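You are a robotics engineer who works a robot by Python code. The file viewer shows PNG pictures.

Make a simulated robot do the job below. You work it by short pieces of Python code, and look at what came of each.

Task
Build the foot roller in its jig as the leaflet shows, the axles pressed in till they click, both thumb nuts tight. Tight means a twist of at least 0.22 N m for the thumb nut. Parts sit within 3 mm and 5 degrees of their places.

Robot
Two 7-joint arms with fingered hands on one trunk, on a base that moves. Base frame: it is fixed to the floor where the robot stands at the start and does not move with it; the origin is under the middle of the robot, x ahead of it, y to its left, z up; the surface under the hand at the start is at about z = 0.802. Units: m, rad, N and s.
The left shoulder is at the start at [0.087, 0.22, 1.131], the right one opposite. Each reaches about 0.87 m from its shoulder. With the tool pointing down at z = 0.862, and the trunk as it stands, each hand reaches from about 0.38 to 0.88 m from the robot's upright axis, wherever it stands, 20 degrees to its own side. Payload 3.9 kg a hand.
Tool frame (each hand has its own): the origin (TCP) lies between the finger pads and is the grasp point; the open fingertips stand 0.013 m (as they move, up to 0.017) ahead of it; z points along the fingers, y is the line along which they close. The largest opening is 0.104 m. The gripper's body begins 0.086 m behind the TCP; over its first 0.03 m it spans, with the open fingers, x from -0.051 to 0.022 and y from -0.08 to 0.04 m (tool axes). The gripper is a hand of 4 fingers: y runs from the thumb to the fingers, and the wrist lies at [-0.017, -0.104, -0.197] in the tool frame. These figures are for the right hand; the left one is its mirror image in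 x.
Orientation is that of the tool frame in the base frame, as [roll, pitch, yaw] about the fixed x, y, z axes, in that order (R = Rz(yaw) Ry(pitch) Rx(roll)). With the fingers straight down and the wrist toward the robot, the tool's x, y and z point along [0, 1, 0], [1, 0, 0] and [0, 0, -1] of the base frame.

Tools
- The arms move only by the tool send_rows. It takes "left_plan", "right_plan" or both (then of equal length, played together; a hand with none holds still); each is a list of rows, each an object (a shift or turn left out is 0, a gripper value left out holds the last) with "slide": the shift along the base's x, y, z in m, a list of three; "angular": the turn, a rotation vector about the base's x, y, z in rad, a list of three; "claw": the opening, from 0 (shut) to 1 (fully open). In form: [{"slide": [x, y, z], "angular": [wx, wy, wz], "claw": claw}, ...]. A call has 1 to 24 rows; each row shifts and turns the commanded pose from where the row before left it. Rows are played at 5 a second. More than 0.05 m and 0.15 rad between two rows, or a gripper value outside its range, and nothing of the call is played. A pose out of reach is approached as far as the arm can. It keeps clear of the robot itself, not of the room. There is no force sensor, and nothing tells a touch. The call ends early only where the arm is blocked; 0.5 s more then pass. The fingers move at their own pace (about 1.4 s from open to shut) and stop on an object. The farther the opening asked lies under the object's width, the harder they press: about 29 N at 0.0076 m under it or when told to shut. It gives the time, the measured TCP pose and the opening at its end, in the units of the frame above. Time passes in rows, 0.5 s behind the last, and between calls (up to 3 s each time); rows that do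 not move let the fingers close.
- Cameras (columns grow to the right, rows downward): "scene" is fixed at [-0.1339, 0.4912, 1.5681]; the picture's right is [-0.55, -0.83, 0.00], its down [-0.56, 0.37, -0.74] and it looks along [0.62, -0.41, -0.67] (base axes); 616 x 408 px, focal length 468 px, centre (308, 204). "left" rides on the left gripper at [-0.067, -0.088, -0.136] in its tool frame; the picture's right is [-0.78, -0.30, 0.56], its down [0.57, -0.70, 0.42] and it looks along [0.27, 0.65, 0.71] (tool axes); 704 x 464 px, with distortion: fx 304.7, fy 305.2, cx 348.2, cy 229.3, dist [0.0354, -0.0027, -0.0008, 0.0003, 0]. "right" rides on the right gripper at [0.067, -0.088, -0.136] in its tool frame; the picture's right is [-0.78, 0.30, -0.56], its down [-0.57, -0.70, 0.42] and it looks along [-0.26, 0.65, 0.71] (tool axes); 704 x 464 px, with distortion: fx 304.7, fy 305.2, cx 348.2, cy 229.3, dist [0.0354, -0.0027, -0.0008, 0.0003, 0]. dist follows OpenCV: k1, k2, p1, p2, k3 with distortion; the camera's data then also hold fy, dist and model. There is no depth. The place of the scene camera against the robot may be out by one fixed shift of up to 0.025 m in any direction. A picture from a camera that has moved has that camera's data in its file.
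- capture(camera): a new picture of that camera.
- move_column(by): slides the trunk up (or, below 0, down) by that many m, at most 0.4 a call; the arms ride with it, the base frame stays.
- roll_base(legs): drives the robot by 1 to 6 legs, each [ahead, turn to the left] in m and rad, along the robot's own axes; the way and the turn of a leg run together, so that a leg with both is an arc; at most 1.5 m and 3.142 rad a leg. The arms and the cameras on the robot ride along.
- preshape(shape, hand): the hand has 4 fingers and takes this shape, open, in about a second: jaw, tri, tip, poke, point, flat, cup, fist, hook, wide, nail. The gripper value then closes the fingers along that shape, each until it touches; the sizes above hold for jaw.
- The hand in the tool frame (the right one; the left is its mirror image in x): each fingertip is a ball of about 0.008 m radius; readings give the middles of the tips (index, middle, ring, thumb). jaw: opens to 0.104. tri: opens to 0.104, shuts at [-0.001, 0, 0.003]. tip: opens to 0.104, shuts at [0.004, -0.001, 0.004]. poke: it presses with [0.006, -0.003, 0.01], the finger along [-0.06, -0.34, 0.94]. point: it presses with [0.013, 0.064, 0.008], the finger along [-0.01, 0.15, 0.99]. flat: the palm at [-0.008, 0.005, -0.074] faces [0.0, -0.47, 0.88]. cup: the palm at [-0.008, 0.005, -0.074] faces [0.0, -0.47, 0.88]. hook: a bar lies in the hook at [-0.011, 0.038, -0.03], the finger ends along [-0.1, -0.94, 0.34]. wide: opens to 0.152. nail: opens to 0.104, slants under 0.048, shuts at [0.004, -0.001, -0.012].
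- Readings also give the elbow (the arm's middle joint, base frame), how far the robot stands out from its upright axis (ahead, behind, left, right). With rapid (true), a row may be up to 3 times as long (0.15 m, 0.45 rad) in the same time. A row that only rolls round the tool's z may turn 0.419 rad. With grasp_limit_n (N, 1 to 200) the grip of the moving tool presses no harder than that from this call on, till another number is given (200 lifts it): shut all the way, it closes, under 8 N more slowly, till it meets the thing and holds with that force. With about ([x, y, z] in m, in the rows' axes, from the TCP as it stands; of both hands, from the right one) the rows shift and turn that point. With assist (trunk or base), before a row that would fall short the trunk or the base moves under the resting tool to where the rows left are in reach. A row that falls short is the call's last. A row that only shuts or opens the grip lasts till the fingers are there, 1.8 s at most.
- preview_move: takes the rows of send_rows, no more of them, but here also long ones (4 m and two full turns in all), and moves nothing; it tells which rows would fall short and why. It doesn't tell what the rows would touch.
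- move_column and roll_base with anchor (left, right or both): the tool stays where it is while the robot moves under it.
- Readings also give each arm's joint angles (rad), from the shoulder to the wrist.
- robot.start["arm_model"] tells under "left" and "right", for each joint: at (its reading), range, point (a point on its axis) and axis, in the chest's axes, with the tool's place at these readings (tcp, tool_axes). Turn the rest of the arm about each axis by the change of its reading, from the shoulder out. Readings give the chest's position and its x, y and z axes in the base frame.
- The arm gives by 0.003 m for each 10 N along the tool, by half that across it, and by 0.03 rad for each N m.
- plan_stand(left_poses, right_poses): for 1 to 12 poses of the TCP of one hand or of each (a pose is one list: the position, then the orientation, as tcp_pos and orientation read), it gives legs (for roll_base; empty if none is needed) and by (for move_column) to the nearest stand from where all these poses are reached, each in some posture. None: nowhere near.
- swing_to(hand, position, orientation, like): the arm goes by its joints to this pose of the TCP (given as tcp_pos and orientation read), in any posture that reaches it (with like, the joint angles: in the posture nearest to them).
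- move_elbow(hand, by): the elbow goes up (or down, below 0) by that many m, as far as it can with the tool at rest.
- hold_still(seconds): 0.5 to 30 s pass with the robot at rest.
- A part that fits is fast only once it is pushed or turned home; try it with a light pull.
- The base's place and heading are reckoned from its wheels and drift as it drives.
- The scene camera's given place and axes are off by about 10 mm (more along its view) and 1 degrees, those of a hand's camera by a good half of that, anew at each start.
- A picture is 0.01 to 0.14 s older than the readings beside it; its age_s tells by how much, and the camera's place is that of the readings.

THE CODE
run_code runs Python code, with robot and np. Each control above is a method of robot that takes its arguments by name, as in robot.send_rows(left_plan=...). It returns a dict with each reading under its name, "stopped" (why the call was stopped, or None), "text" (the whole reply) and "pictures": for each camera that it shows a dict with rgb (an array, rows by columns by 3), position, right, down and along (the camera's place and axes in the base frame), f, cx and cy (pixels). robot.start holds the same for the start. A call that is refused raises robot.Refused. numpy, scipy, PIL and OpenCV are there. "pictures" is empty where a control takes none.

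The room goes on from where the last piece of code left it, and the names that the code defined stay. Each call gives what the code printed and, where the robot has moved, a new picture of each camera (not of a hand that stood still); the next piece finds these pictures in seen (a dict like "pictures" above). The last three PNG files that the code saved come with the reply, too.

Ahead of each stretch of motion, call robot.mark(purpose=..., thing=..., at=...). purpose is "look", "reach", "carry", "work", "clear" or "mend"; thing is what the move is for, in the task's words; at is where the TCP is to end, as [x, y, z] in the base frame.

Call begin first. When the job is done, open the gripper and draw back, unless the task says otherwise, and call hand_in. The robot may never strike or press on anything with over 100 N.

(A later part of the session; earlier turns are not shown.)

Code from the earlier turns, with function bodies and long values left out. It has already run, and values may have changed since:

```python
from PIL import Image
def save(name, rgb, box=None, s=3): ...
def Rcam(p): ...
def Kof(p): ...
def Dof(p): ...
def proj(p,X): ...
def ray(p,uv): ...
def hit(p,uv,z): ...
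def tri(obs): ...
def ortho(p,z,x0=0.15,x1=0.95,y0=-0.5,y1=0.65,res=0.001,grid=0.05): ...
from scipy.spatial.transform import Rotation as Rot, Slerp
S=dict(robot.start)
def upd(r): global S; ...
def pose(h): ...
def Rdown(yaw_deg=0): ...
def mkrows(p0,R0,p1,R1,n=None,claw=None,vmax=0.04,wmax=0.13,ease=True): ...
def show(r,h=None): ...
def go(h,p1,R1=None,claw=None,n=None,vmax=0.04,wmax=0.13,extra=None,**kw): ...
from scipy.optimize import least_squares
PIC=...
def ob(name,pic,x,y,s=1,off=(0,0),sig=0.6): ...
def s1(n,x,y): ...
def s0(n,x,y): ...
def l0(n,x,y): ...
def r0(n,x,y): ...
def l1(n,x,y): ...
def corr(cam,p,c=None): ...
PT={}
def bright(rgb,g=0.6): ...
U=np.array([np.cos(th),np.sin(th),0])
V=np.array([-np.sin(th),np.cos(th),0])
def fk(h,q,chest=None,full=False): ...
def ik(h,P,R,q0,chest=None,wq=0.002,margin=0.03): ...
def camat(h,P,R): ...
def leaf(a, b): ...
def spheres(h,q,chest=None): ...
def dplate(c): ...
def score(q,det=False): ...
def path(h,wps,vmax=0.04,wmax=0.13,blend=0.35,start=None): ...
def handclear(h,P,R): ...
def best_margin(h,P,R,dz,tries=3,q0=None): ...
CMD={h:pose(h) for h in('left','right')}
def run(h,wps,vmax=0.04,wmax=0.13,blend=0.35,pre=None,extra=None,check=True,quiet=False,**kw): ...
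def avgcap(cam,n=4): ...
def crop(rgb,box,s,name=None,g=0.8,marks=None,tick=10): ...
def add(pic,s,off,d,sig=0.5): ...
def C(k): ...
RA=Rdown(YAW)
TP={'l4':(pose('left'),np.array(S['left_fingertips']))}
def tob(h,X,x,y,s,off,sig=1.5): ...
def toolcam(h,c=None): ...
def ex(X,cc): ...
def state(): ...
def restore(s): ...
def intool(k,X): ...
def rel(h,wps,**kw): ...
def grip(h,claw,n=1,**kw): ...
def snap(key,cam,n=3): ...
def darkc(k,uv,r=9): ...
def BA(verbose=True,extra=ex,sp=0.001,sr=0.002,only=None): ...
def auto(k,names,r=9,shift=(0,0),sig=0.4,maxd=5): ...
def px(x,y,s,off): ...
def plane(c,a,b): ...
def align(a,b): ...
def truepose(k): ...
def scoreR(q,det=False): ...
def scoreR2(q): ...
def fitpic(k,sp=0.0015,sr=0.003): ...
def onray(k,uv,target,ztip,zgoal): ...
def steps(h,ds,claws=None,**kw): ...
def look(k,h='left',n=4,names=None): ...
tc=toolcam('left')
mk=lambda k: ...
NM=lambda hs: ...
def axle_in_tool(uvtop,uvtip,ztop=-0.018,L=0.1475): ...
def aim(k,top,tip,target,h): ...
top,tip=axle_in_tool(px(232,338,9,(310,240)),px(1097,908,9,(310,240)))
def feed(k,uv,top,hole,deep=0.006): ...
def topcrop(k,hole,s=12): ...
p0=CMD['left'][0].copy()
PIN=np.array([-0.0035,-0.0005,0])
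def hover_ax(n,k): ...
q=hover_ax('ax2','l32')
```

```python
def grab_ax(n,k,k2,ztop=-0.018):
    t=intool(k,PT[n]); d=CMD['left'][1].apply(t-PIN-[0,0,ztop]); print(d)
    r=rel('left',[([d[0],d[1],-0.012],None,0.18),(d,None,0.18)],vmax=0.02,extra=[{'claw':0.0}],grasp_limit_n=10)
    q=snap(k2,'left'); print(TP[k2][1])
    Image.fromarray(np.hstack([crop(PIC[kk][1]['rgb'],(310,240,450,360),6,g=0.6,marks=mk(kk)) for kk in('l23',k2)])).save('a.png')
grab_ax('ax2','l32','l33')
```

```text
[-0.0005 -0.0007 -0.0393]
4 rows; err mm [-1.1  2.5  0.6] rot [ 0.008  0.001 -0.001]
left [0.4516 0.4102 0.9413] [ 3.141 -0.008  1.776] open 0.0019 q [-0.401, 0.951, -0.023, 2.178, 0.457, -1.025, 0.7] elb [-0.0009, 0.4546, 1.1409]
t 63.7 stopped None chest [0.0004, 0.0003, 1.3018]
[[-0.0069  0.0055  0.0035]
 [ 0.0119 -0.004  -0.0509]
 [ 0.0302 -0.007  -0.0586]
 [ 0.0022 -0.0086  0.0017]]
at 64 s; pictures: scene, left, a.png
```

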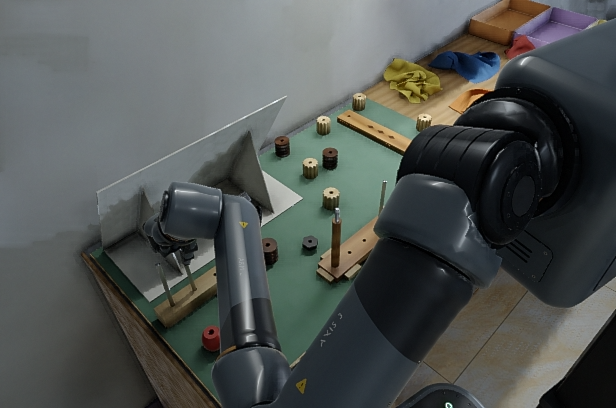

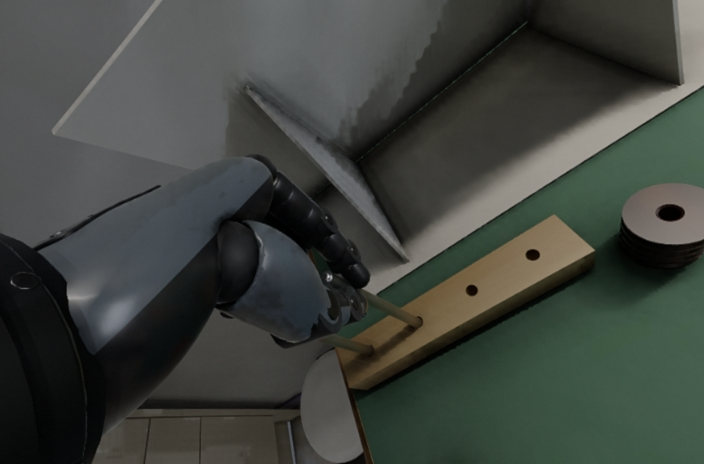

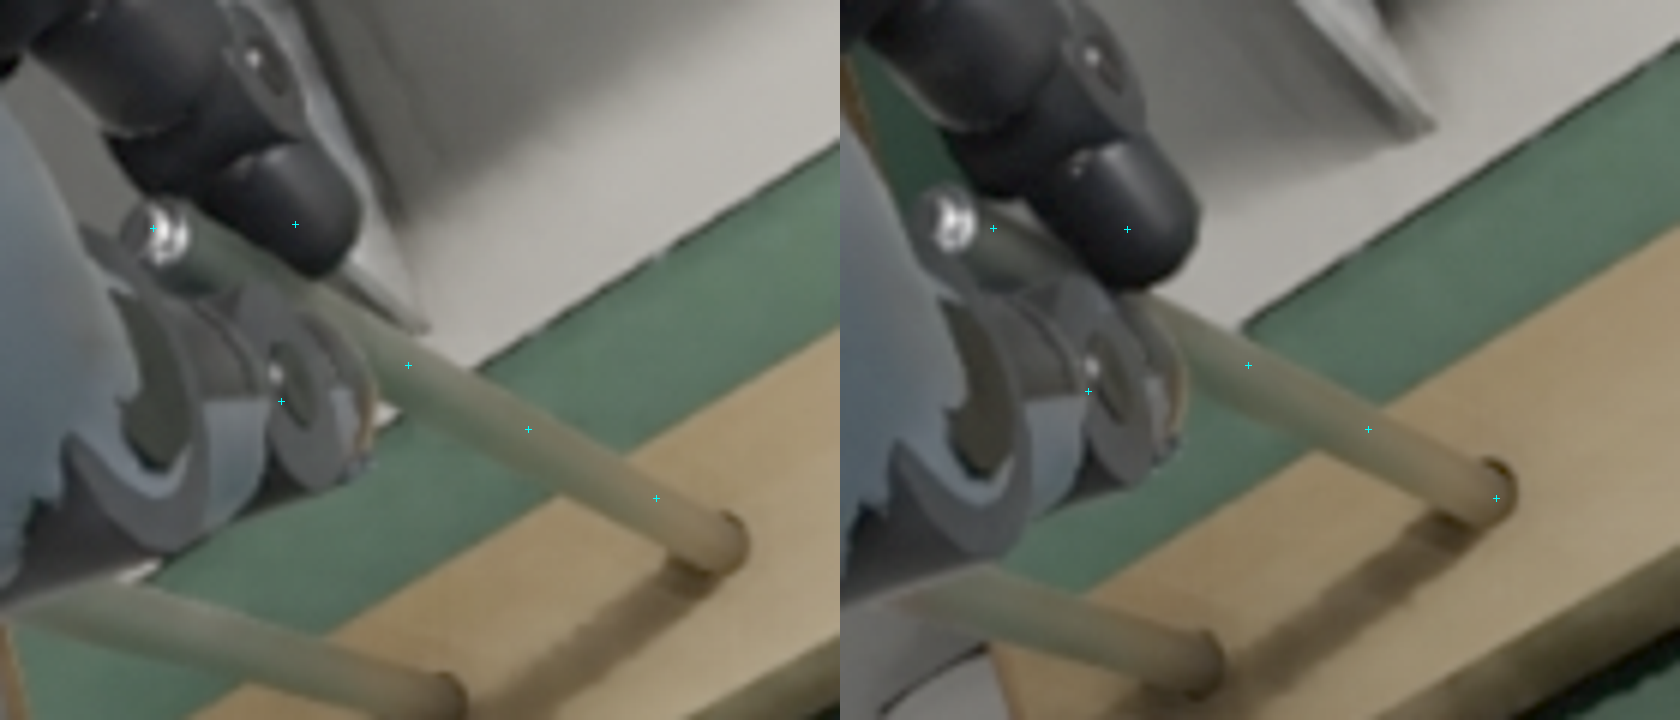

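```python
robot.mark(purpose='carry',thing='axle',at=[PT['h2'][0],PT['h2'][1],0.95])
r=steps('left',[[0,0,0.006],[0,0,0.008],[0,0,0.006]])
q2=snap('l34','left'); print(TP['l34'][1])
Image.fromarray(np.hstack([crop(PIC[kk][1]['rgb'],(310,240,450,360),6,g=0.6,marks=mk(kk)) for kk in('l33','l34')])).save('a.png')
```

```text
err mm [-1.1  1.7  1.7] rot [ 0.009  0.001 -0.001] pos [0.4516 0.4094 0.9624] open 0.0024 None 64.6
[[-0.0069  0.0055  0.0035]
 [ 0.0111 -0.0031 -0.0558]
 [ 0.0301 -0.0062 -0.061 ]
 [ 0.0027 -0.0092  0.0029]]
at 65 s; pictures: scene, left, a.png
```

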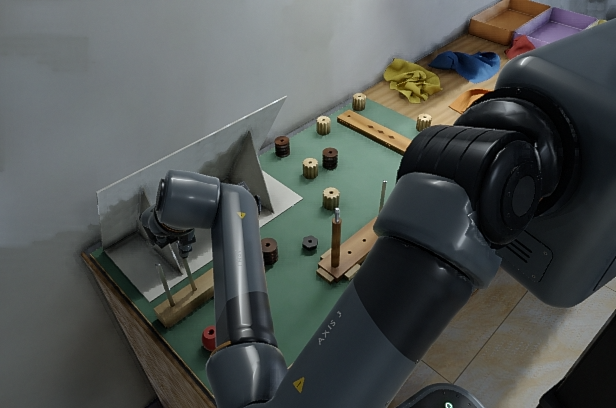

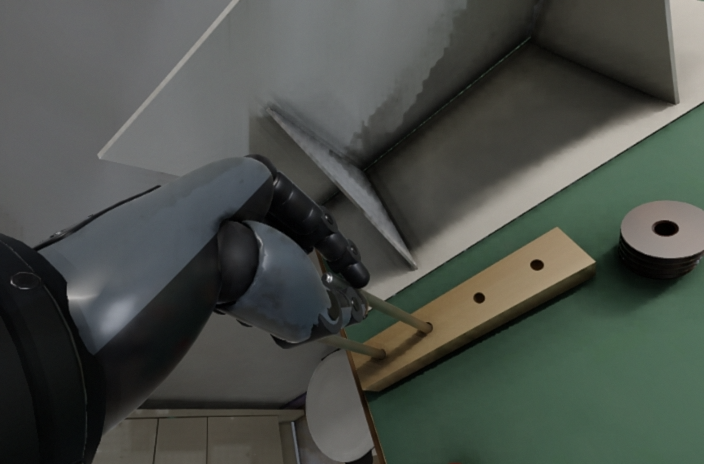

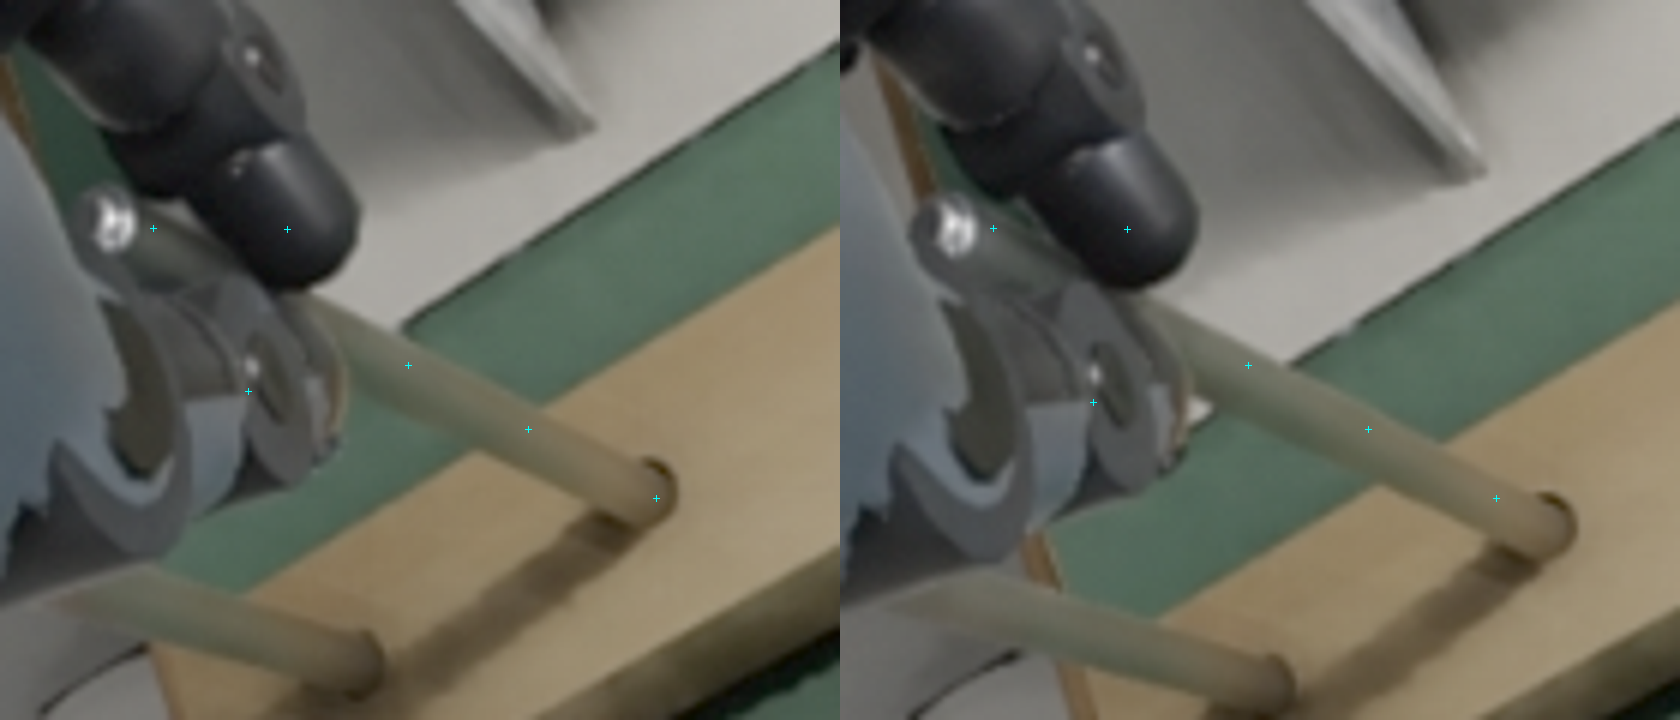

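```python
def carry_ax(hn,k,tipT,Rend=None,others=()):
    Rend=Rend or RA
    rT=(tipT-tc['position']); rT/=np.linalg.norm(rT); rw=Rend.apply(rT); p0=CMD['left'][0].copy()
    tg=PT[hn]-rw*(0.016/-rw[2])-Rend.apply(tipT)-np.array([-0.0006,0,0.0015])
    r=run('left',[(p0+[0,0,0.035],),([0.46,p0[1]-0.09,1.025],),([0.45,0.15,1.035],Rend),([tg[0]+0.03,tg[1]+0.01,1.02],),(tg,)],vmax=0.035)
    q=look(k,names=NM(list(others)))
    crop(q['rgb'],(310,240,470,370),8,'a.png',g=0.7,marks=np.vstack([proj(C(k),[PT[hn]]),proj(tc,[PIN+[0,0,z] for z in(-0.018,0.03,0.06,0.10,0.131)])]))
# stand the axle upright on the way, for the lean it had last time
Rup=align(RA.apply(tip-top),np.array([0,0,-1.]))*RA
carry_ax('h2','l35',tip,Rup,['h1'])
```

```text
15 rows; err mm [-2.4 -0.6  0.4] rot [ 0.006  0.005 -0.003]
left [0.3768 0.0455 0.9749] [3.09  0.027 1.773] open 0.0 q [0.246, 0.585, -1.182, 2.36, -0.265, -1.803, 1.449] elb [0.1551, 0.3572, 1.0574]
t 68.1 stopped None chest [0.0005, 0.0, 1.3019]
fit l35 [-0.5 -1.7 -0.1  1.9 -0.2 -0.4] res [-0.  -0.1  0.2 -0.1 -0.1  0.  -0.1  0.1 -0.1  0.1]
true-cmd mm [-0.7 -1.2  1.2] rot [ 0.0028  0.0025 -0.0045] true [0.3785 0.0448 0.9757] tips [[-0.007, 0.0023, 0.0038], [0.0111, -0.0031, -0.0558], [0.0303, -0.0068, -0.0627], [0.0033, -0.0034, 0.0029]]
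at 70 s; pictures: scene, left, a.png
```

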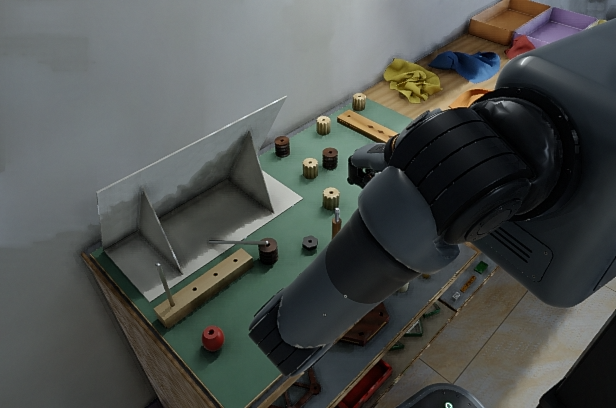

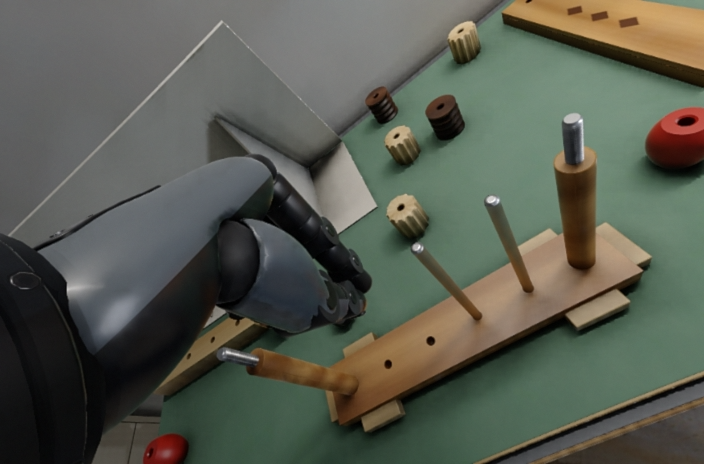

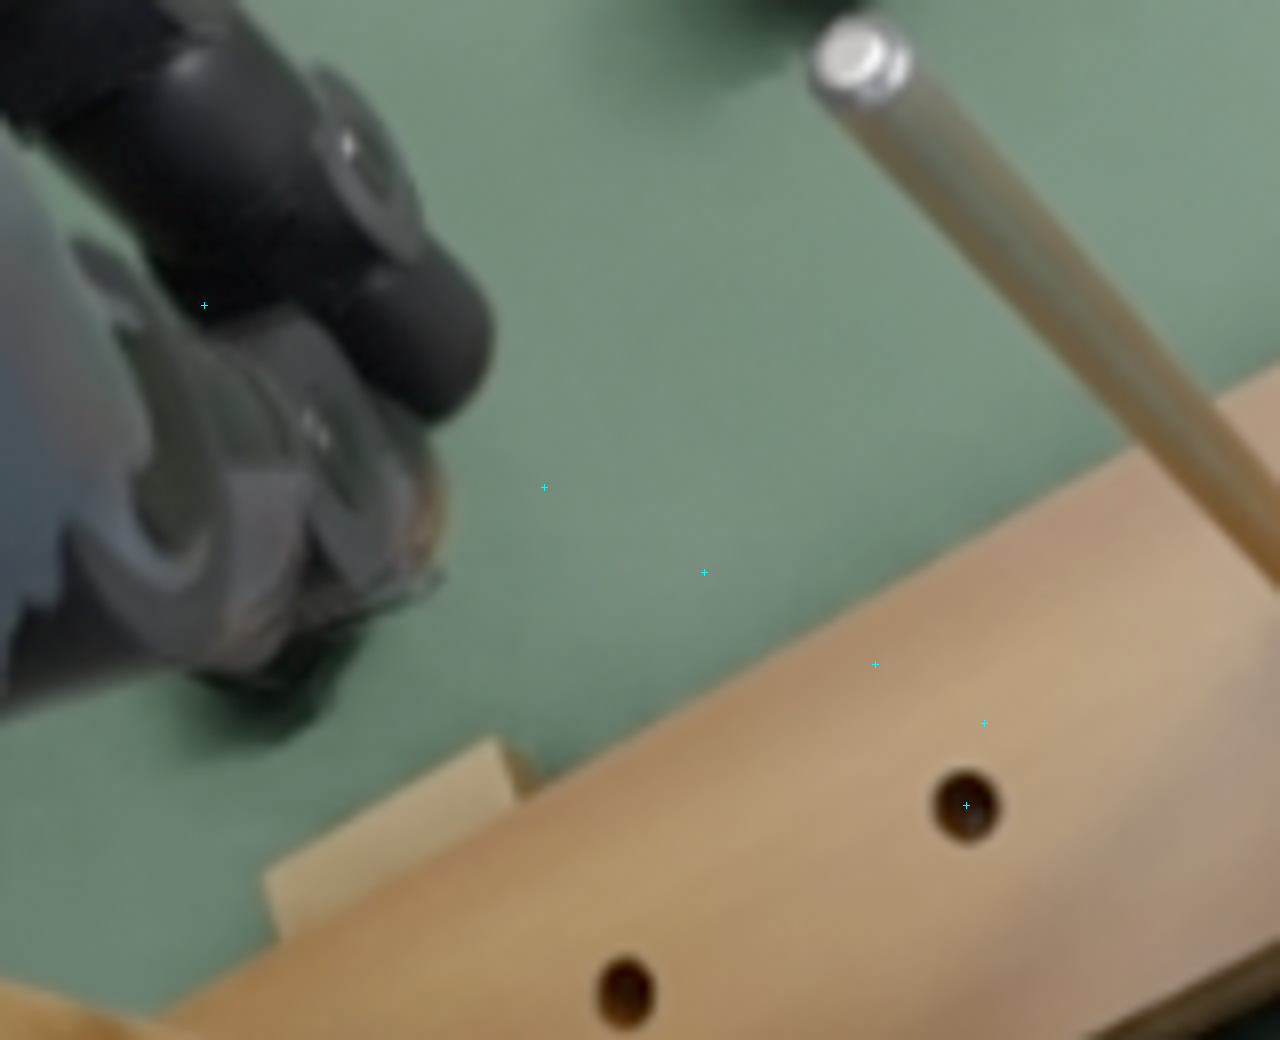

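```python
qs=snap('s35','scene',8)
crop(qs['rgb'],(180,205,330,295),10,'a.png',g=0.7,marks=proj(C('s35'),[PT[k] for k in('dF','ab4','ab3','ab2','nutL')]))
```

```text
at 76 s; pictures: a.png
```

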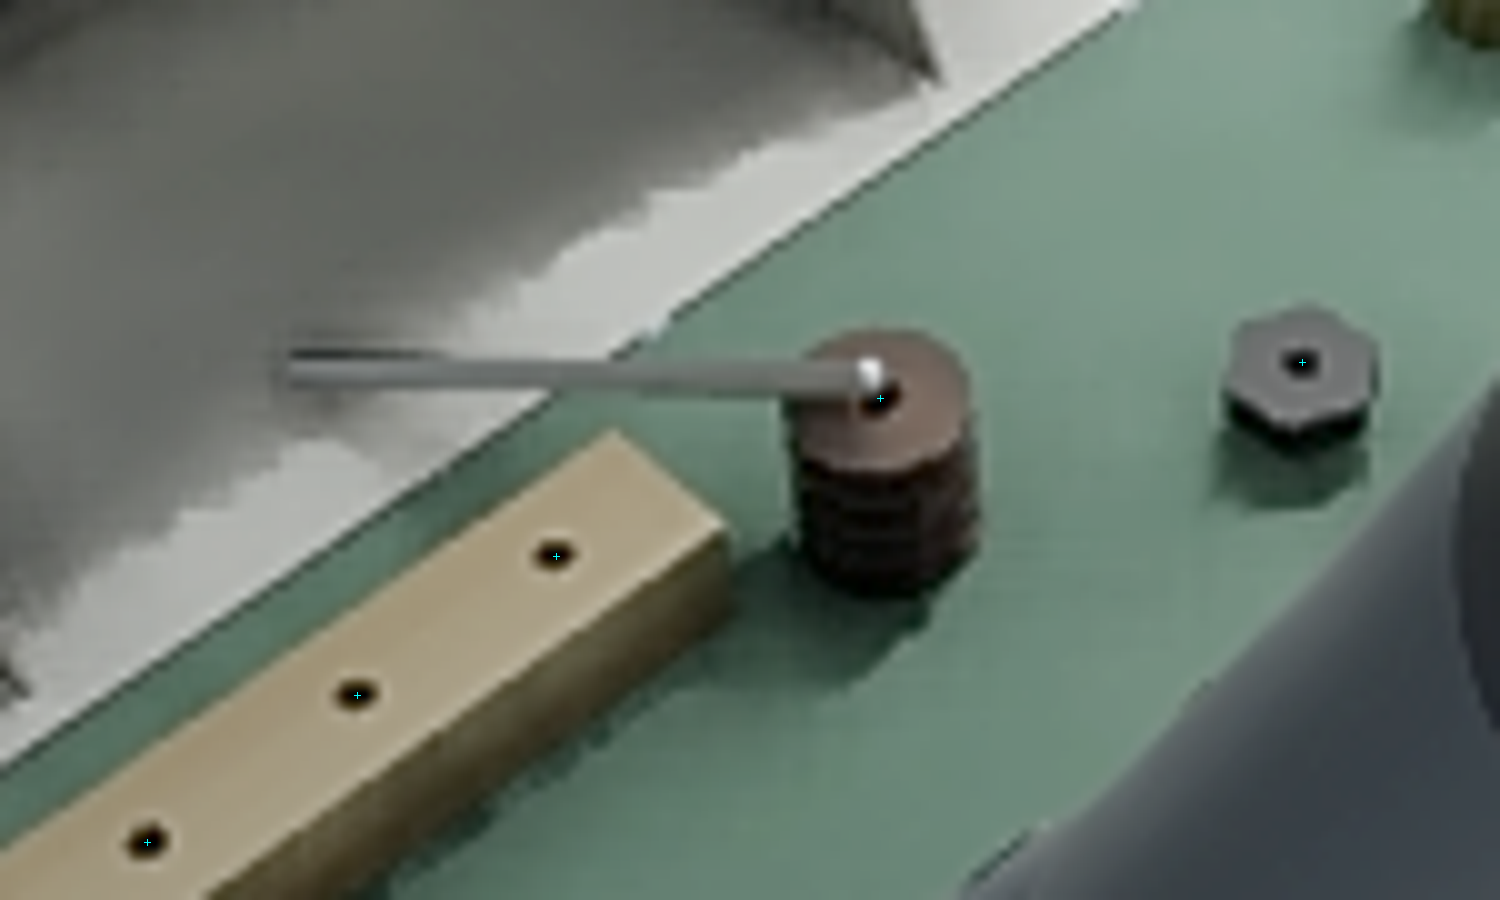

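```python
qs=snap('s36','scene',3)
crop(qs['rgb'],(180,205,330,295),10,'a.png',g=0.7,marks=proj(C('s36'),[PT[k] for k in('dF','ab4','ab3','ab2','nutL')]))
E1=hit(C('s35'),px(285,368,10,(180,205)),0.818); E2=hit(C('s35'),px(873,381,10,(180,205)),0.863)
print(E1,E2,np.linalg.norm(E1-E2),E1@U,E1@V,E2@U,E2@V,PT['dF'],PT['st_fr'])
```

```text
[0.575  0.3285 0.818 ] [0.4636 0.2392 0.863 ] 0.14973861589491244 0.6282582159886235 0.20939633297381813 0.5014669687008654 0.14366481312725818 [0.4663 0.2369 0.8536] [0.583  0.0779 0.8134]
at 79 s; pictures: a.png
```

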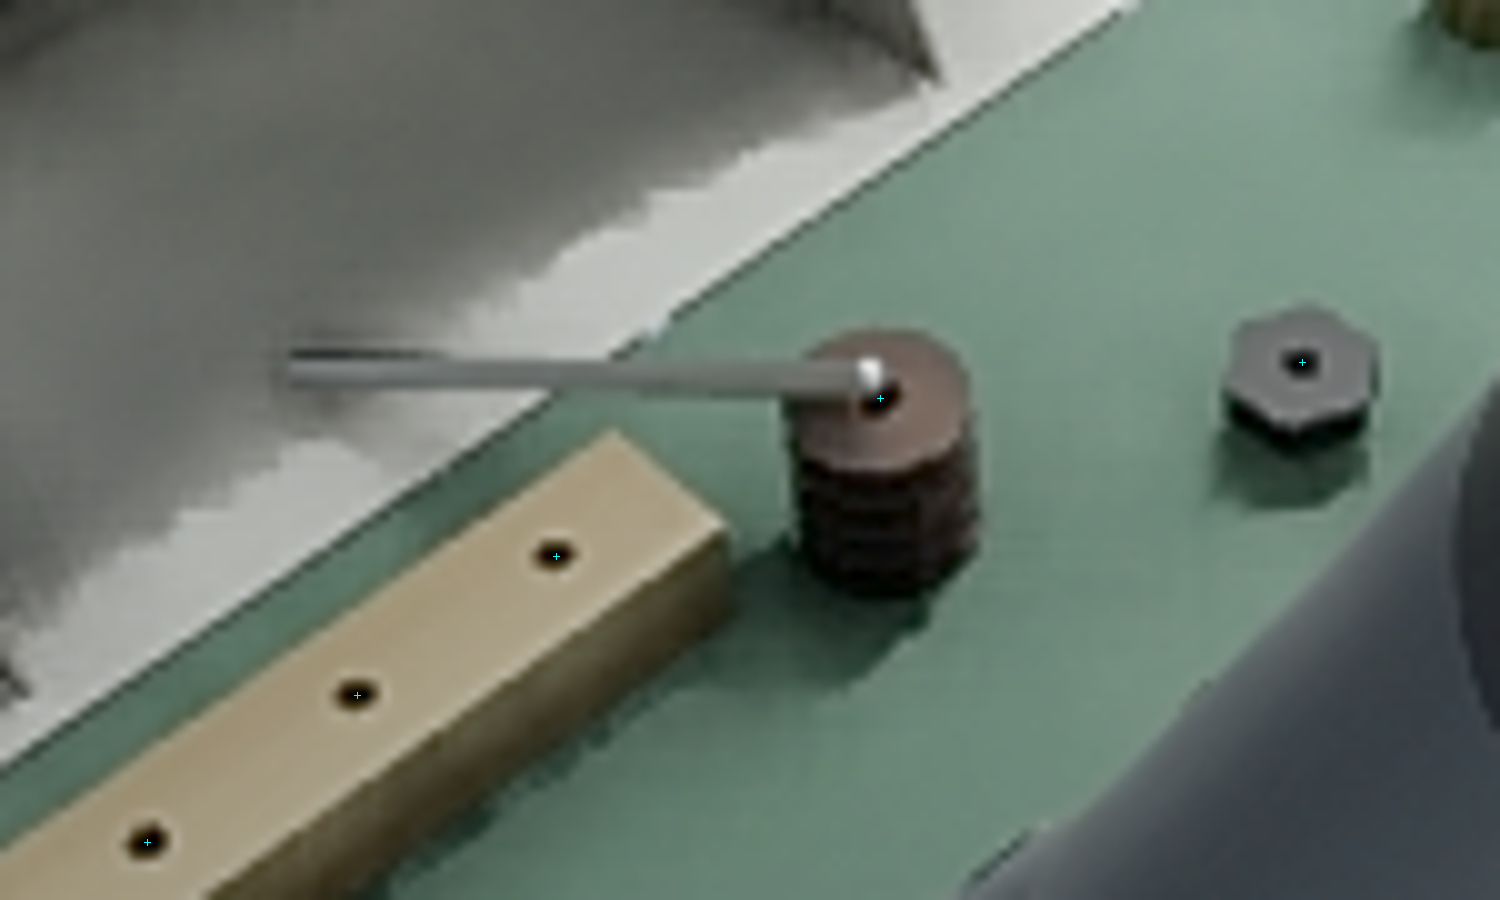

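```python
e=(E1-E2)/np.linalg.norm(E1-E2); hd=np.degrees(np.arctan2(e[1],e[0])); print(e,hd,PT['blk_fr'],PT['blk_nr'])
def Rroll(psi,phi): return Rdown(psi)*Rot.from_euler('y',-phi,degrees=True)
print(Rroll(-60,70).apply([np.sin(np.radians(70)),0,np.cos(np.radians(70))]))
G=E2+e*0.038; Rg=Rdown(hd-90); print(G)
def longrows(h,wps):
    p,R=CMD[h];rows=[]
    for P,Rn in wps:
        rows.append({'slide':(np.array(P)-p).tolist(),'angular':(Rn*R.inv()).as_rotvec().tolist()});p,R=np.array(P),Rn
    return rows
for psi in(-45,-60,-75):
    seq=[([0.40,0.06,1.03],RA),([0.47,0.21,1.02],Rdown(-30)),(G+[0,0,0.06],Rg),(G+[0,0,0.004],Rg),(G+[0,0,0.08],Rg),([0.45,0.14,1.0],Rroll(psi,35)),([0.42,0.06,0.99],Rroll(psi,72)),(PT['h2']+[0,0,0.125],Rroll(psi,72)),(PT['h2']+[0,0,0.09],Rroll(psi,72))]
    print(psi,robot.preview_move(left_plan=longrows('left',seq))['text'].split('\n')[0],[handclear('left',np.array(P),R)[1] for P,R in seq])
    print(best_margin('left',PT['h2']+[0,0,0.1],Rroll(psi,72),0.18,q0=np.array(S['left_joint angles'])))
```

```text
[ 0.7442  0.5965 -0.3005] 38.713202077834495 [0.4985 0.2832 0.8412] [0.463  0.2756 0.8425]
[-0.  0. -1.]
[0.4918 0.2619 0.8516]
-45 every row is in reach [np.float64(0.157), np.float64(0.044), np.float64(0.033), np.float64(0.06), np.float64(0.023), np.float64(0.029), np.float64(0.039), np.float64(0.088), np.float64(0.105)]
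(np.float64(0.5), 6)
-60 every row is in reach [np.float64(0.157), np.float64(0.044), np.float64(0.033), np.float64(0.06), np.float64(0.023), np.float64(0.033), np.float64(-0.004), np.float64(0.047), np.float64(0.064)]
(np.float64(0.5), 6)
-75 every row is in reach [np.float64(0.157), np.float64(0.044), np.float64(0.033), np.float64(0.06), np.float64(0.023), np.float64(0.02), np.float64(-0.036), np.float64(0.015), np.float64(0.033)]
(np.float64(0.49), 6)
at 84 s; pictures: scene
```

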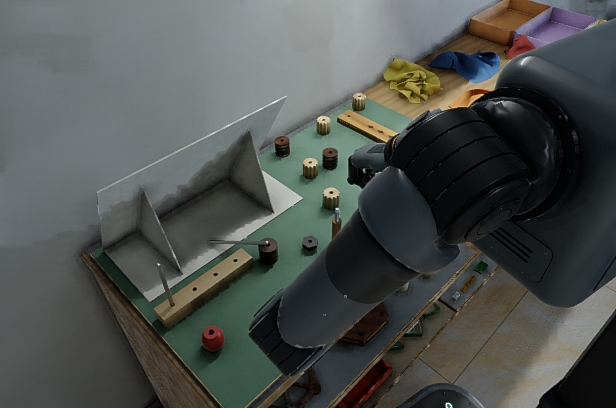

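```python
robot.mark(purpose='mend',thing='fallen axle',at=(G+[0,0,0.003]).tolist())
r=run('left',[([0.395,0.055,1.03],RA,0.3),([0.45,0.19,1.025],Rdown(-25)),(G+[-0.012,-0.006,0.11],Rg),(G+[0,0,0.05],Rg)])
r=upd(robot.preshape(shape='tri',hand='left'))
q=snap('l37','left')
crop(q['rgb'],(200,170,560,464),4,'a.png',g=0.7,marks=proj(C('l37'),[PT[k] for k in('dF','ab4','blk_fr','blk_nr','nutL')]+[E1,E2,G]))
```

```text
13 rows; err mm [-2.6 -1.1  1. ] rot [ 0.005 -0.001  0.004]
left [0.4892 0.2608 0.9026] [-3.138 -0.004  0.68 ] open 0.029 q [-0.016, 0.852, -0.246, 1.997, 1.094, -1.079, -0.478] elb [0.0959, 0.435, 1.1055]
t 87.9 stopped None chest [0.0006, 0.0002, 1.3023]
at 89 s; pictures: scene, left, a.png
```

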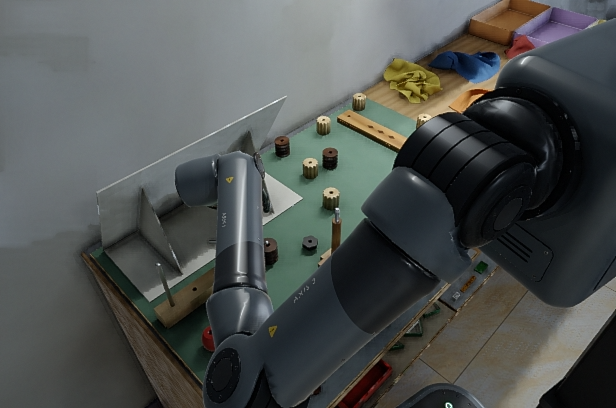

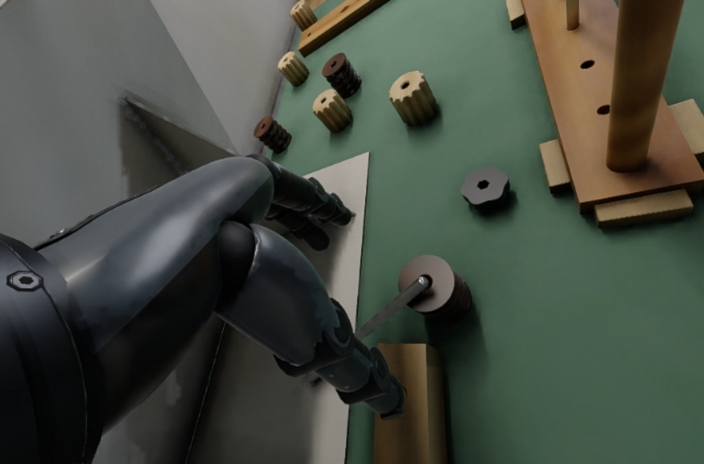

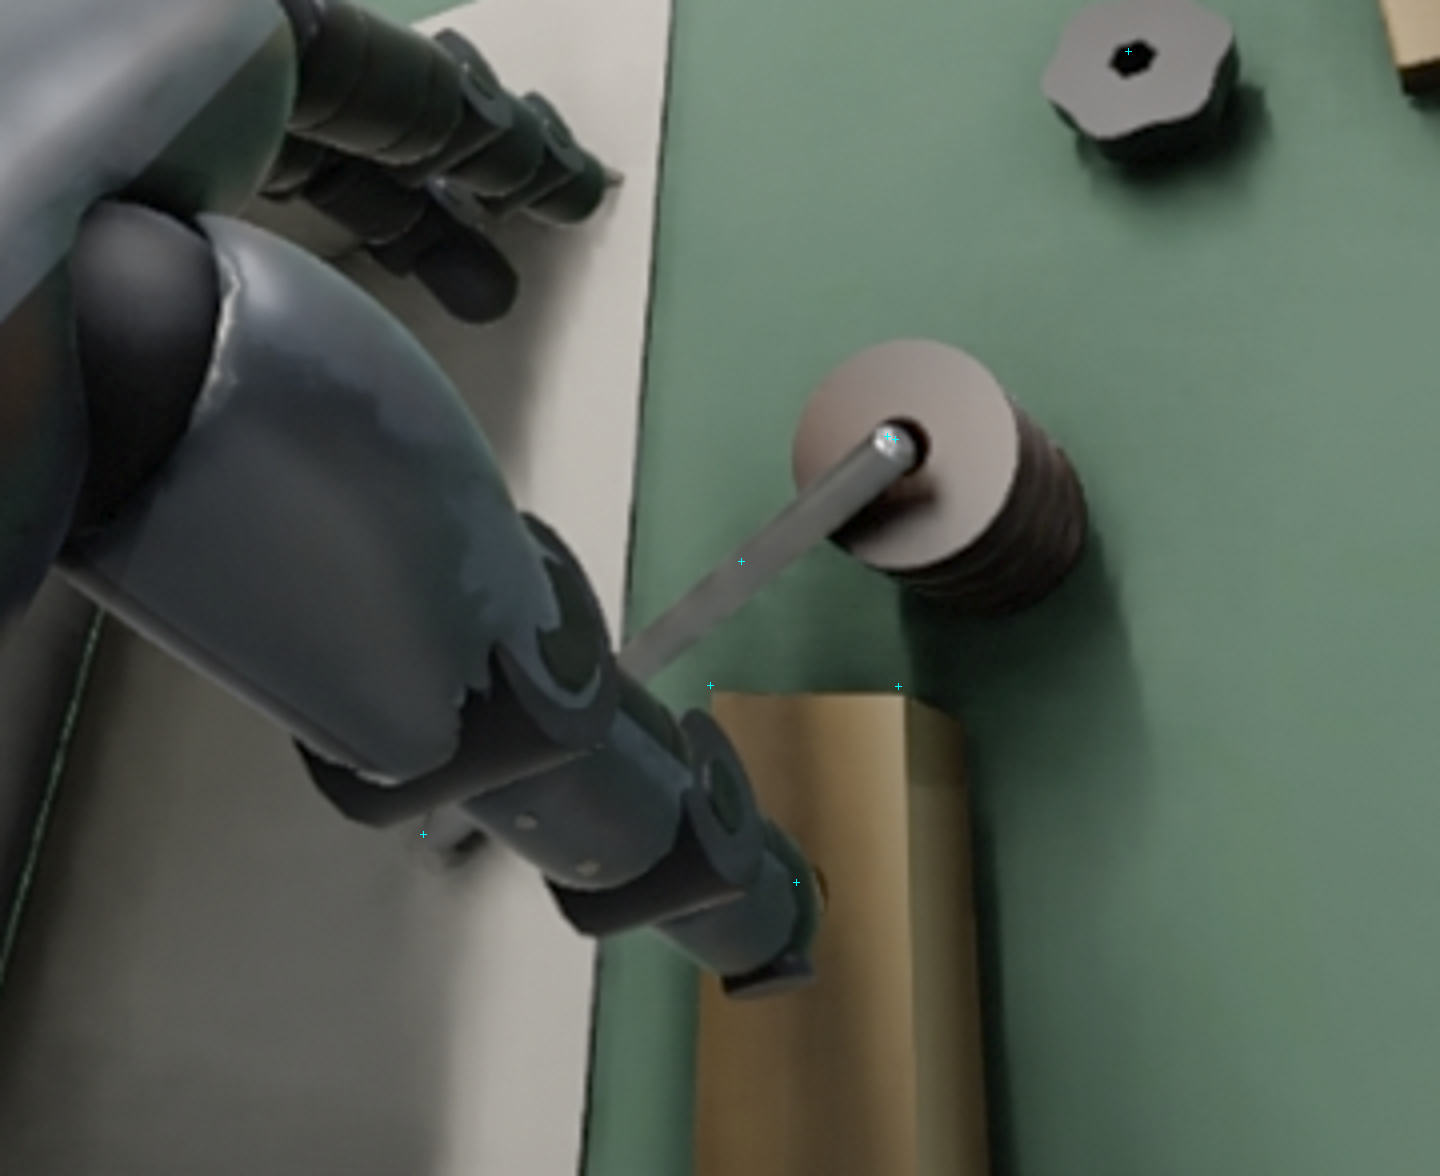

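```python
auto('l37',['nutL','h1','h2'],8,(1,2),0.5); auto('l37',['lE'],6,(1,2),0.6); auto('l37',['lC','dD'],4,(1,2),0.7)
add('l37',4,(200,170),dict(blk_fr=(712,693),blk_nr=(905,694)),0.7); add('l37',1,(0,0),dict(st_fr=(369.5,152)),0.8)
fitpic('l37'); cl=C('l37'); cs=C('s35')
la,lb=px(893,440,4,(200,170)),px(640,661,4,(200,170)); sa,sb=px(870,381,10,(180,205)),px(330,369,10,(180,205))
E2b,er=tri([(cl,la),(cs,sa)]); eb=np.cross(plane(cl,la,lb),plane(cs,sa,sb)); eb*=np.sign(eb@e)/np.linalg.norm(eb); print(E2b,er,eb,E2b+0.148*eb)
# use the known slope (rim of the roller, foot of the stand) with the close view's plane
n_=plane(cl,la,lb); f=lambda a:np.array([np.cos(a)*0.954,np.sin(a)*0.954,-0.3]); aa=np.radians(np.linspace(30,50,401)); ec=f(aa[np.argmin([abs(f(a)@n_) for a in aa])]); print(ec)
Gt=intool('l37',E2b+ec*0.037); print(Gt, intool('l37',E2b+ec*0.037+ec)-Gt)
```

```text
nutL [482.7 184.2] [-0.  -0.1] 79
h1 [606.2 109.6] [2.3 1.7] 149
h2 [587.   64.1] [0.3 1.1] 87
lE [404.9  84.9] [-0.  -0.8] 39
lC [323.  100.1] [-0.5 -1.4] 17
dD [333.3  63.9] [-0.5 -1.6] 18
fit l37 [-1.4 -1.4  0.3 -0.4  2.5 -4. ] res [ 0.3  0.3 -1.6 -0.7  0.4 -0.4  0.3  0.2  0.4  0.1  0.5  0.3  0.4  0.1 -0.7  0.5 -0.2 -0.1]
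[0.4637 0.239  0.8631] [array([-0.5,  1.1]), array([ 0.4, -0.1])] [ 0.7268  0.6363 -0.2586] [0.5712 0.3332 0.8248]
[ 0.7329  0.6107 -0.3   ]
[ 0.0014 -0.0004  0.0518] [ 0.9537 -0.0123  0.3006]
at 89 s; pictures: none, as the robot has not moved
```

```python
d=CMD['left'][1].apply(Gt-np.array([0.001,0,0.003])); print(d)
r=rel('left',[([d[0],d[1],-0.03],None,0.17),(d,None,0.17)],vmax=0.012,pre=[{'claw':0.17}],extra=[{'claw':0.0}],grasp_limit_n=14)
q=snap('l38','left'); print(TP['l38'][1])
eT=np.array([0.954,0,0.3]); GT=np.array([0.001,0,0.003])
crop(q['rgb'],(230,210,470,440),6,'a.png',g=0.6,marks=np.vstack([proj(tc,TP['l38'][1]),proj(tc,[GT+eT*s for s in(-0.037,-0.02,0.06,0.111)])]))
```

```text
[-0.      0.0006 -0.0488]
8 rows; err mm [-1.5  0.5  1.8] rot [ 0.007 -0.002  0.004]
left [0.4903 0.263  0.8546] [-3.138 -0.006  0.68 ] open 0.0029 q [-0.01, 0.801, -0.311, 1.88, 1.066, -0.995, -0.555] elb [0.0928, 0.4276, 1.0946]
t 93.3 stopped None chest [0.0005, 0.0002, 1.3023]
[[-0.0077  0.0102  0.0042]
 [ 0.0111  0.0097  0.004 ]
 [ 0.0296 -0.0072 -0.054 ]
 [-0.0005 -0.0123  0.003 ]]
at 93 s; pictures: scene, left, a.png
```

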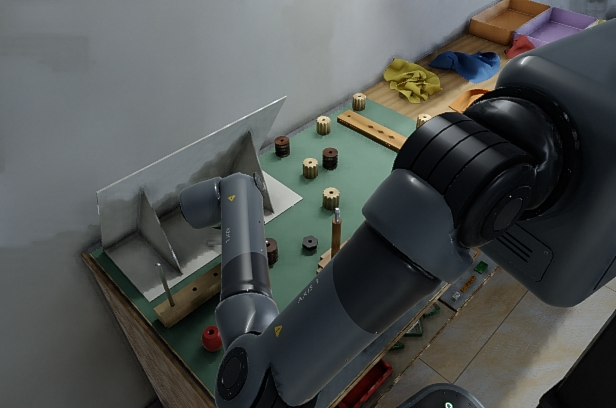

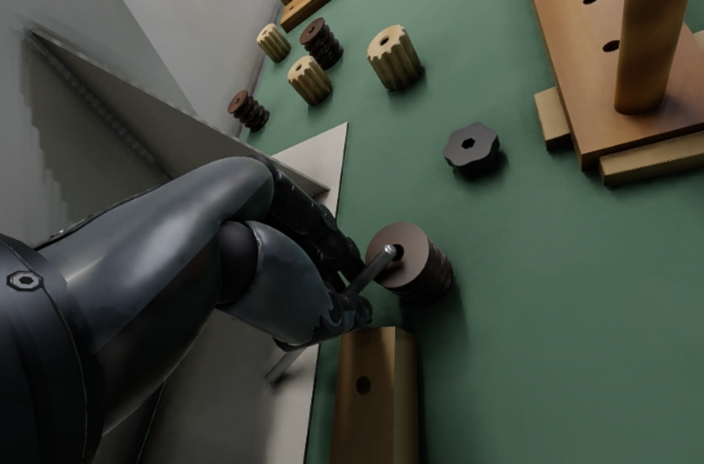

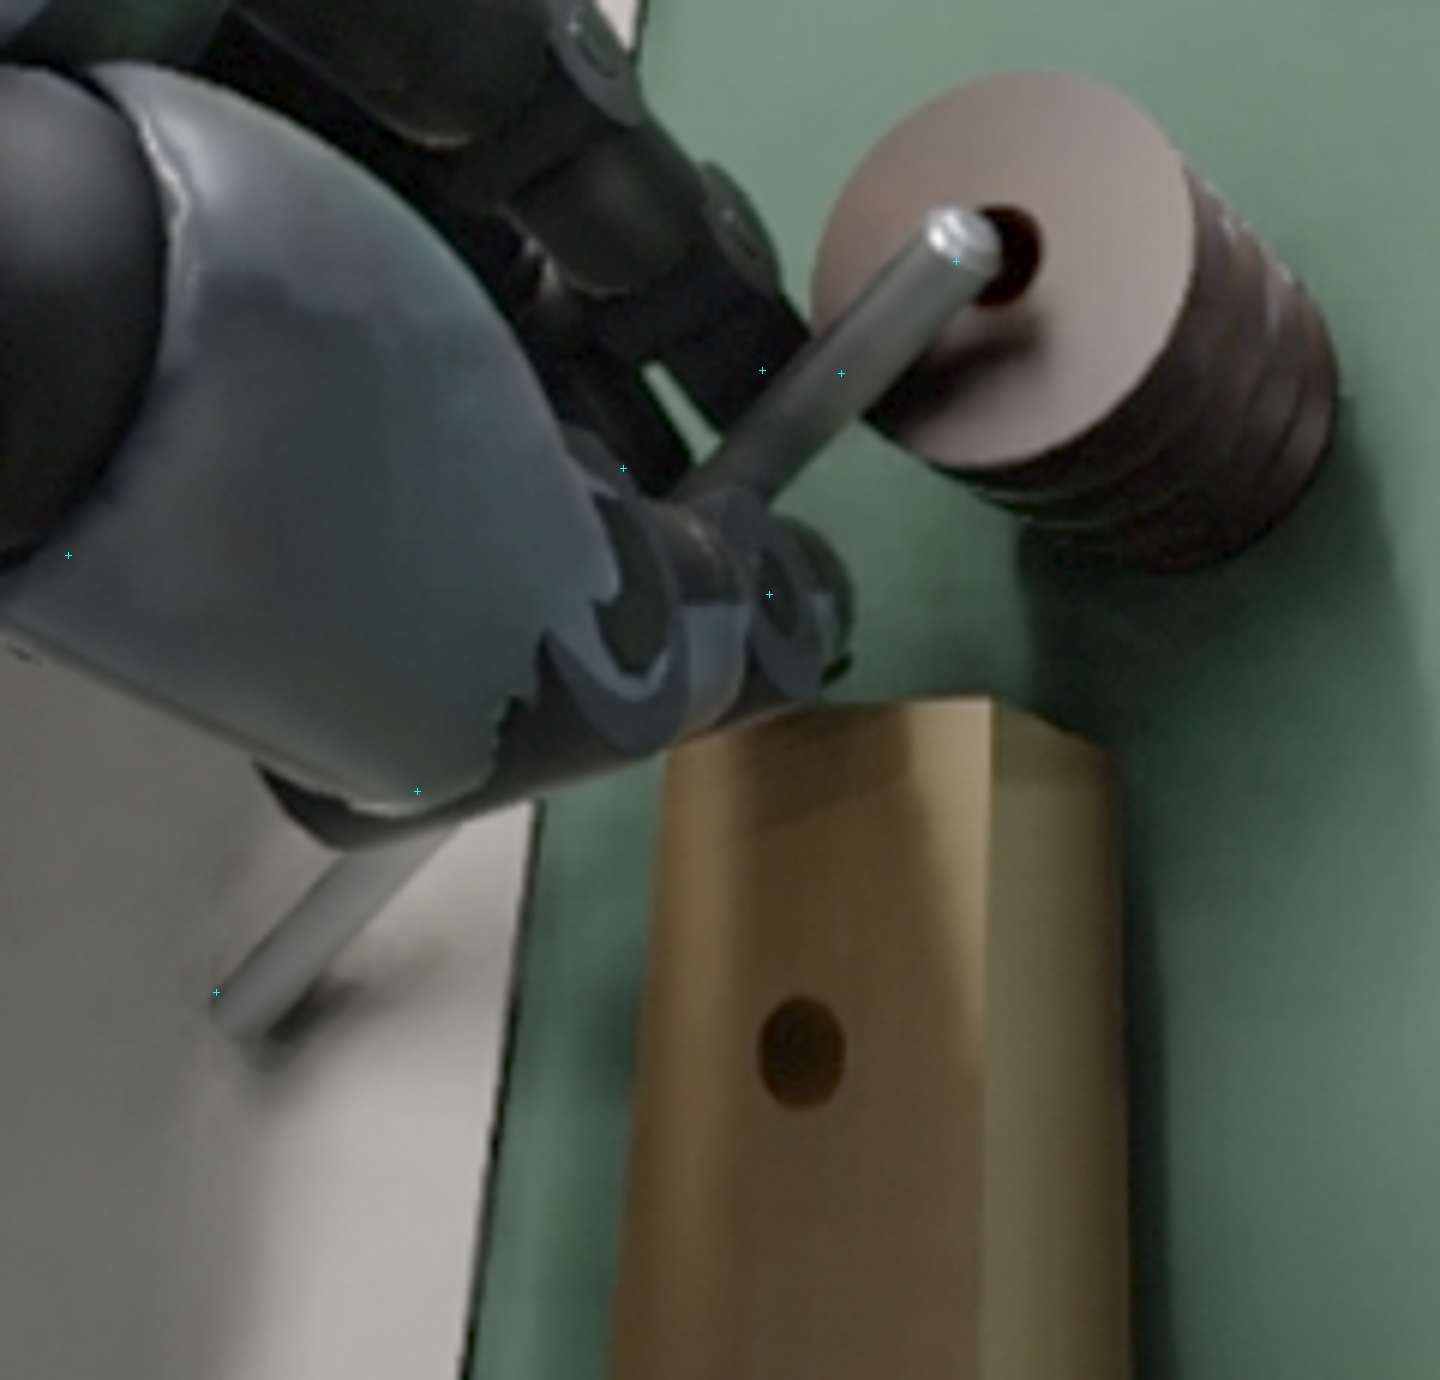

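```python
def axle_cross(uvtop,uvtip,y0=-0.001,L=0.1475):
    a=ray(tc,uvtop);b=ray(tc,uvtip);o=tc['position']
    def f(s):
        A=o+a*s[0];Bq=o+b*s[1];t=(0.001-A[0])/(Bq[0]-A[0]);M=A+(Bq-A)*t
        return [np.linalg.norm(A-Bq)-L,M[1]-y0]
    s=least_squares(f,[0.16,0.28]).x; return o+a*s[0],o+b*s[1]
top,tip=axle_cross(px(960,240,6,(230,210)),px(247,1008,6,(230,210))); print(top,tip,(tip-top)/0.1475)
# finer hand model: spheres in the tool frame (left hand, nearly shut)
HS=np.array([[-0.008,0.011,0.004,0.009],[0.011,0.011,0.004,0.009],[0,-0.012,0.003,0.01],[0,-0.022,-0.018,0.012],[0.002,-0.033,-0.042,0.016],[0.002,-0.038,-0.07,0.022],[-0.009,0.022,-0.018,0.01],[0.011,0.022,-0.018,0.01],[-0.01,0.032,-0.042,0.011],[0.011,0.032,-0.042,0.011],[-0.011,0.032,-0.08,0.015],[0.011,0.032,-0.08,0.015],[0.036,0.028,-0.08,0.015],[0.034,0.025,-0.04,0.012],[0.03,-0.005,-0.055,0.009],[0.0,-0.015,-0.105,0.03],[0.025,-0.015,-0.105,0.03],[0.015,-0.055,-0.135,0.045],[-0.067,-0.088,-0.136,0.035],[0.017,-0.104,-0.197,0.07]])
def rods(axles=()):
    L=[('postL',PT['studL'][:2],0.83,0.957,0.0095),('studL',PT['studL'][:2],0.957,0.988,0.004),('postR',PT['studR'][:2],0.83,0.957,0.0095),('studR',PT['studR'][:2],0.957,0.988,0.004)]
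    return L+[(n,PT[n][:2],0.83,0.969,0.0035) for n in axles]
def clear(h,poses,obst,hs=None):
    hs=HS if hs is None else hs; out={}
    for P,R in poses:
        c=P+R.apply(hs[:,:3]*[1 if h=='left' else -1,1,1]); r_=hs[:,3]
        dd={'plate':(dplate(c+[0.003,0,-0.009])-r_),'wall':0.815-c@U-r_,'table':c[:,2]-r_-0.812}
        for n,xy,z0,z1,rr in obst:
            dh=np.maximum(np.linalg.norm(c[:,:2]-xy,axis=1)-rr,0); dz=c[:,2]-np.clip(c[:,2],z0,z1); dd[n]=np.hypot(dh,dz)-r_
        for n,v in dd.items():
            if n not in out or v.min()<out[n][0]: out[n]=(round(float(v.min()),3),int(v.argmin()))
    return out
p0,R0=CMD['left']
Rv=align(R0.apply(tip-top),np.array([0,0,-1.]))*R0; sl=Slerp([0,1],Rot.concatenate([R0,Rv]))
rT=tip-tc['position']; rw=Rv.apply(rT/np.linalg.norm(rT)); print(rw)
tg=PT['h2']-rw*(0.015/-rw[2])-Rv.apply(tip)-np.array([-0.001,0,0.0015]); print(tg)
wps=[(p0+[0,0,0.03],R0),([0.465,0.21,0.93],sl(0.15)),([0.425,0.11,0.965],sl(0.55)),(tg+[0.008,0.004,0.012],sl(0.9)),(tg,Rv)]
rows,poses=path('left',wps,vmax=0.025,wmax=0.1)
print(len(rows),clear('left',poses+[(tg+[0,0,-0.03],Rv)],rods(['h3','h4'])))
print([np.round(P+R.apply(tip),3).tolist() for P,R in poses])
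print(robot.preview_move(left_plan=rows)['text'].split('\n')[0])
```

```text
[-0.0361 -0.0001 -0.0106] [ 0.1032 -0.0035  0.0376] [ 0.9449 -0.0234  0.3266]
[-0.1129 -0.5487 -0.8283]
[0.3879 0.0577 0.954 ]
16 {'plate': (0.047, 19), 'wall': (0.221, 12), 'table': (0.028, 0), 'postL': (0.019, 4), 'studL': (0.025, 4), 'postR': (0.12, 0), 'studR': (0.125, 0), 'h3': (0.032, 0), 'h4': (0.08, 0)}
[[0.57, 0.33, 0.815], [0.57, 0.33, 0.827], [0.566, 0.323, 0.847], [0.557, 0.306, 0.857], [0.546, 0.287, 0.866], [0.534, 0.266, 0.872], [0.522, 0.243, 0.872], [0.508, 0.219, 0.87], [0.494, 0.194, 0.87], [0.48, 0.169, 0.87], [0.466, 0.146, 0.869], [0.451, 0.127, 0.865], [0.437, 0.11, 0.861], [0.423, 0.092, 0.859], [0.408, 0.075, 0.856], [0.393, 0.062, 0.849], [0.386, 0.057, 0.844]]
every row is in reach
at 93 s; pictures: scene
```

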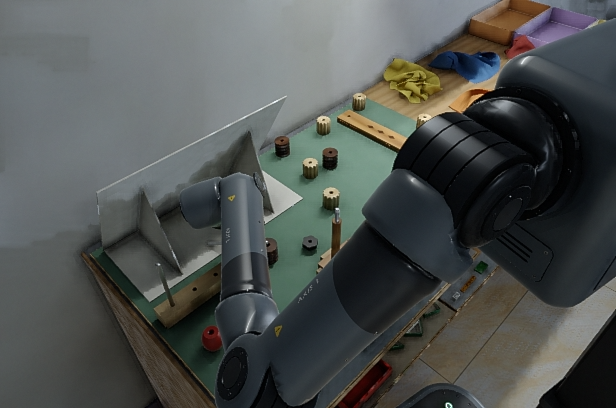

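```python
robot.mark(purpose='carry',thing='axle',at=(tg+[0,0,-0.027]).tolist())
r=run('left',wps,vmax=0.025,wmax=0.1)
q=snap('l39','left'); print(TP['l39'][1])
save('b.png',bright(q['rgb'],0.7),s=2)
crop(q['rgb'],(230,210,470,440),6,'a.png',g=0.6,marks=np.vstack([proj(C('l39'),[PT[k] for k in('h1','h2','h3','h4')]+[PT[k]+[0,0,0.1385] for k in('h3','h4')]),proj(tc,[top,tip])]))
```

```text
16 rows; err mm [ 0.3 -0.4  0.4] rot [ 0.006 -0.001 -0.   ]
left [0.3882 0.0573 0.9544] [3.082 1.233 0.636] open 0.0028 q [0.108, 0.511, -0.286, 1.738, 1.82, -1.44, -0.079] elb [0.1322, 0.3551, 1.05]
t 97.0 stopped None chest [0.0005, 0.0003, 1.3025]
[[-0.0077  0.0091  0.003 ]
 [ 0.0109  0.0083  0.0041]
 [ 0.0299 -0.0037 -0.0654]
 [ 0.0006 -0.0087  0.0029]]
at 97 s; pictures: scene, left, b.png, a.png
```

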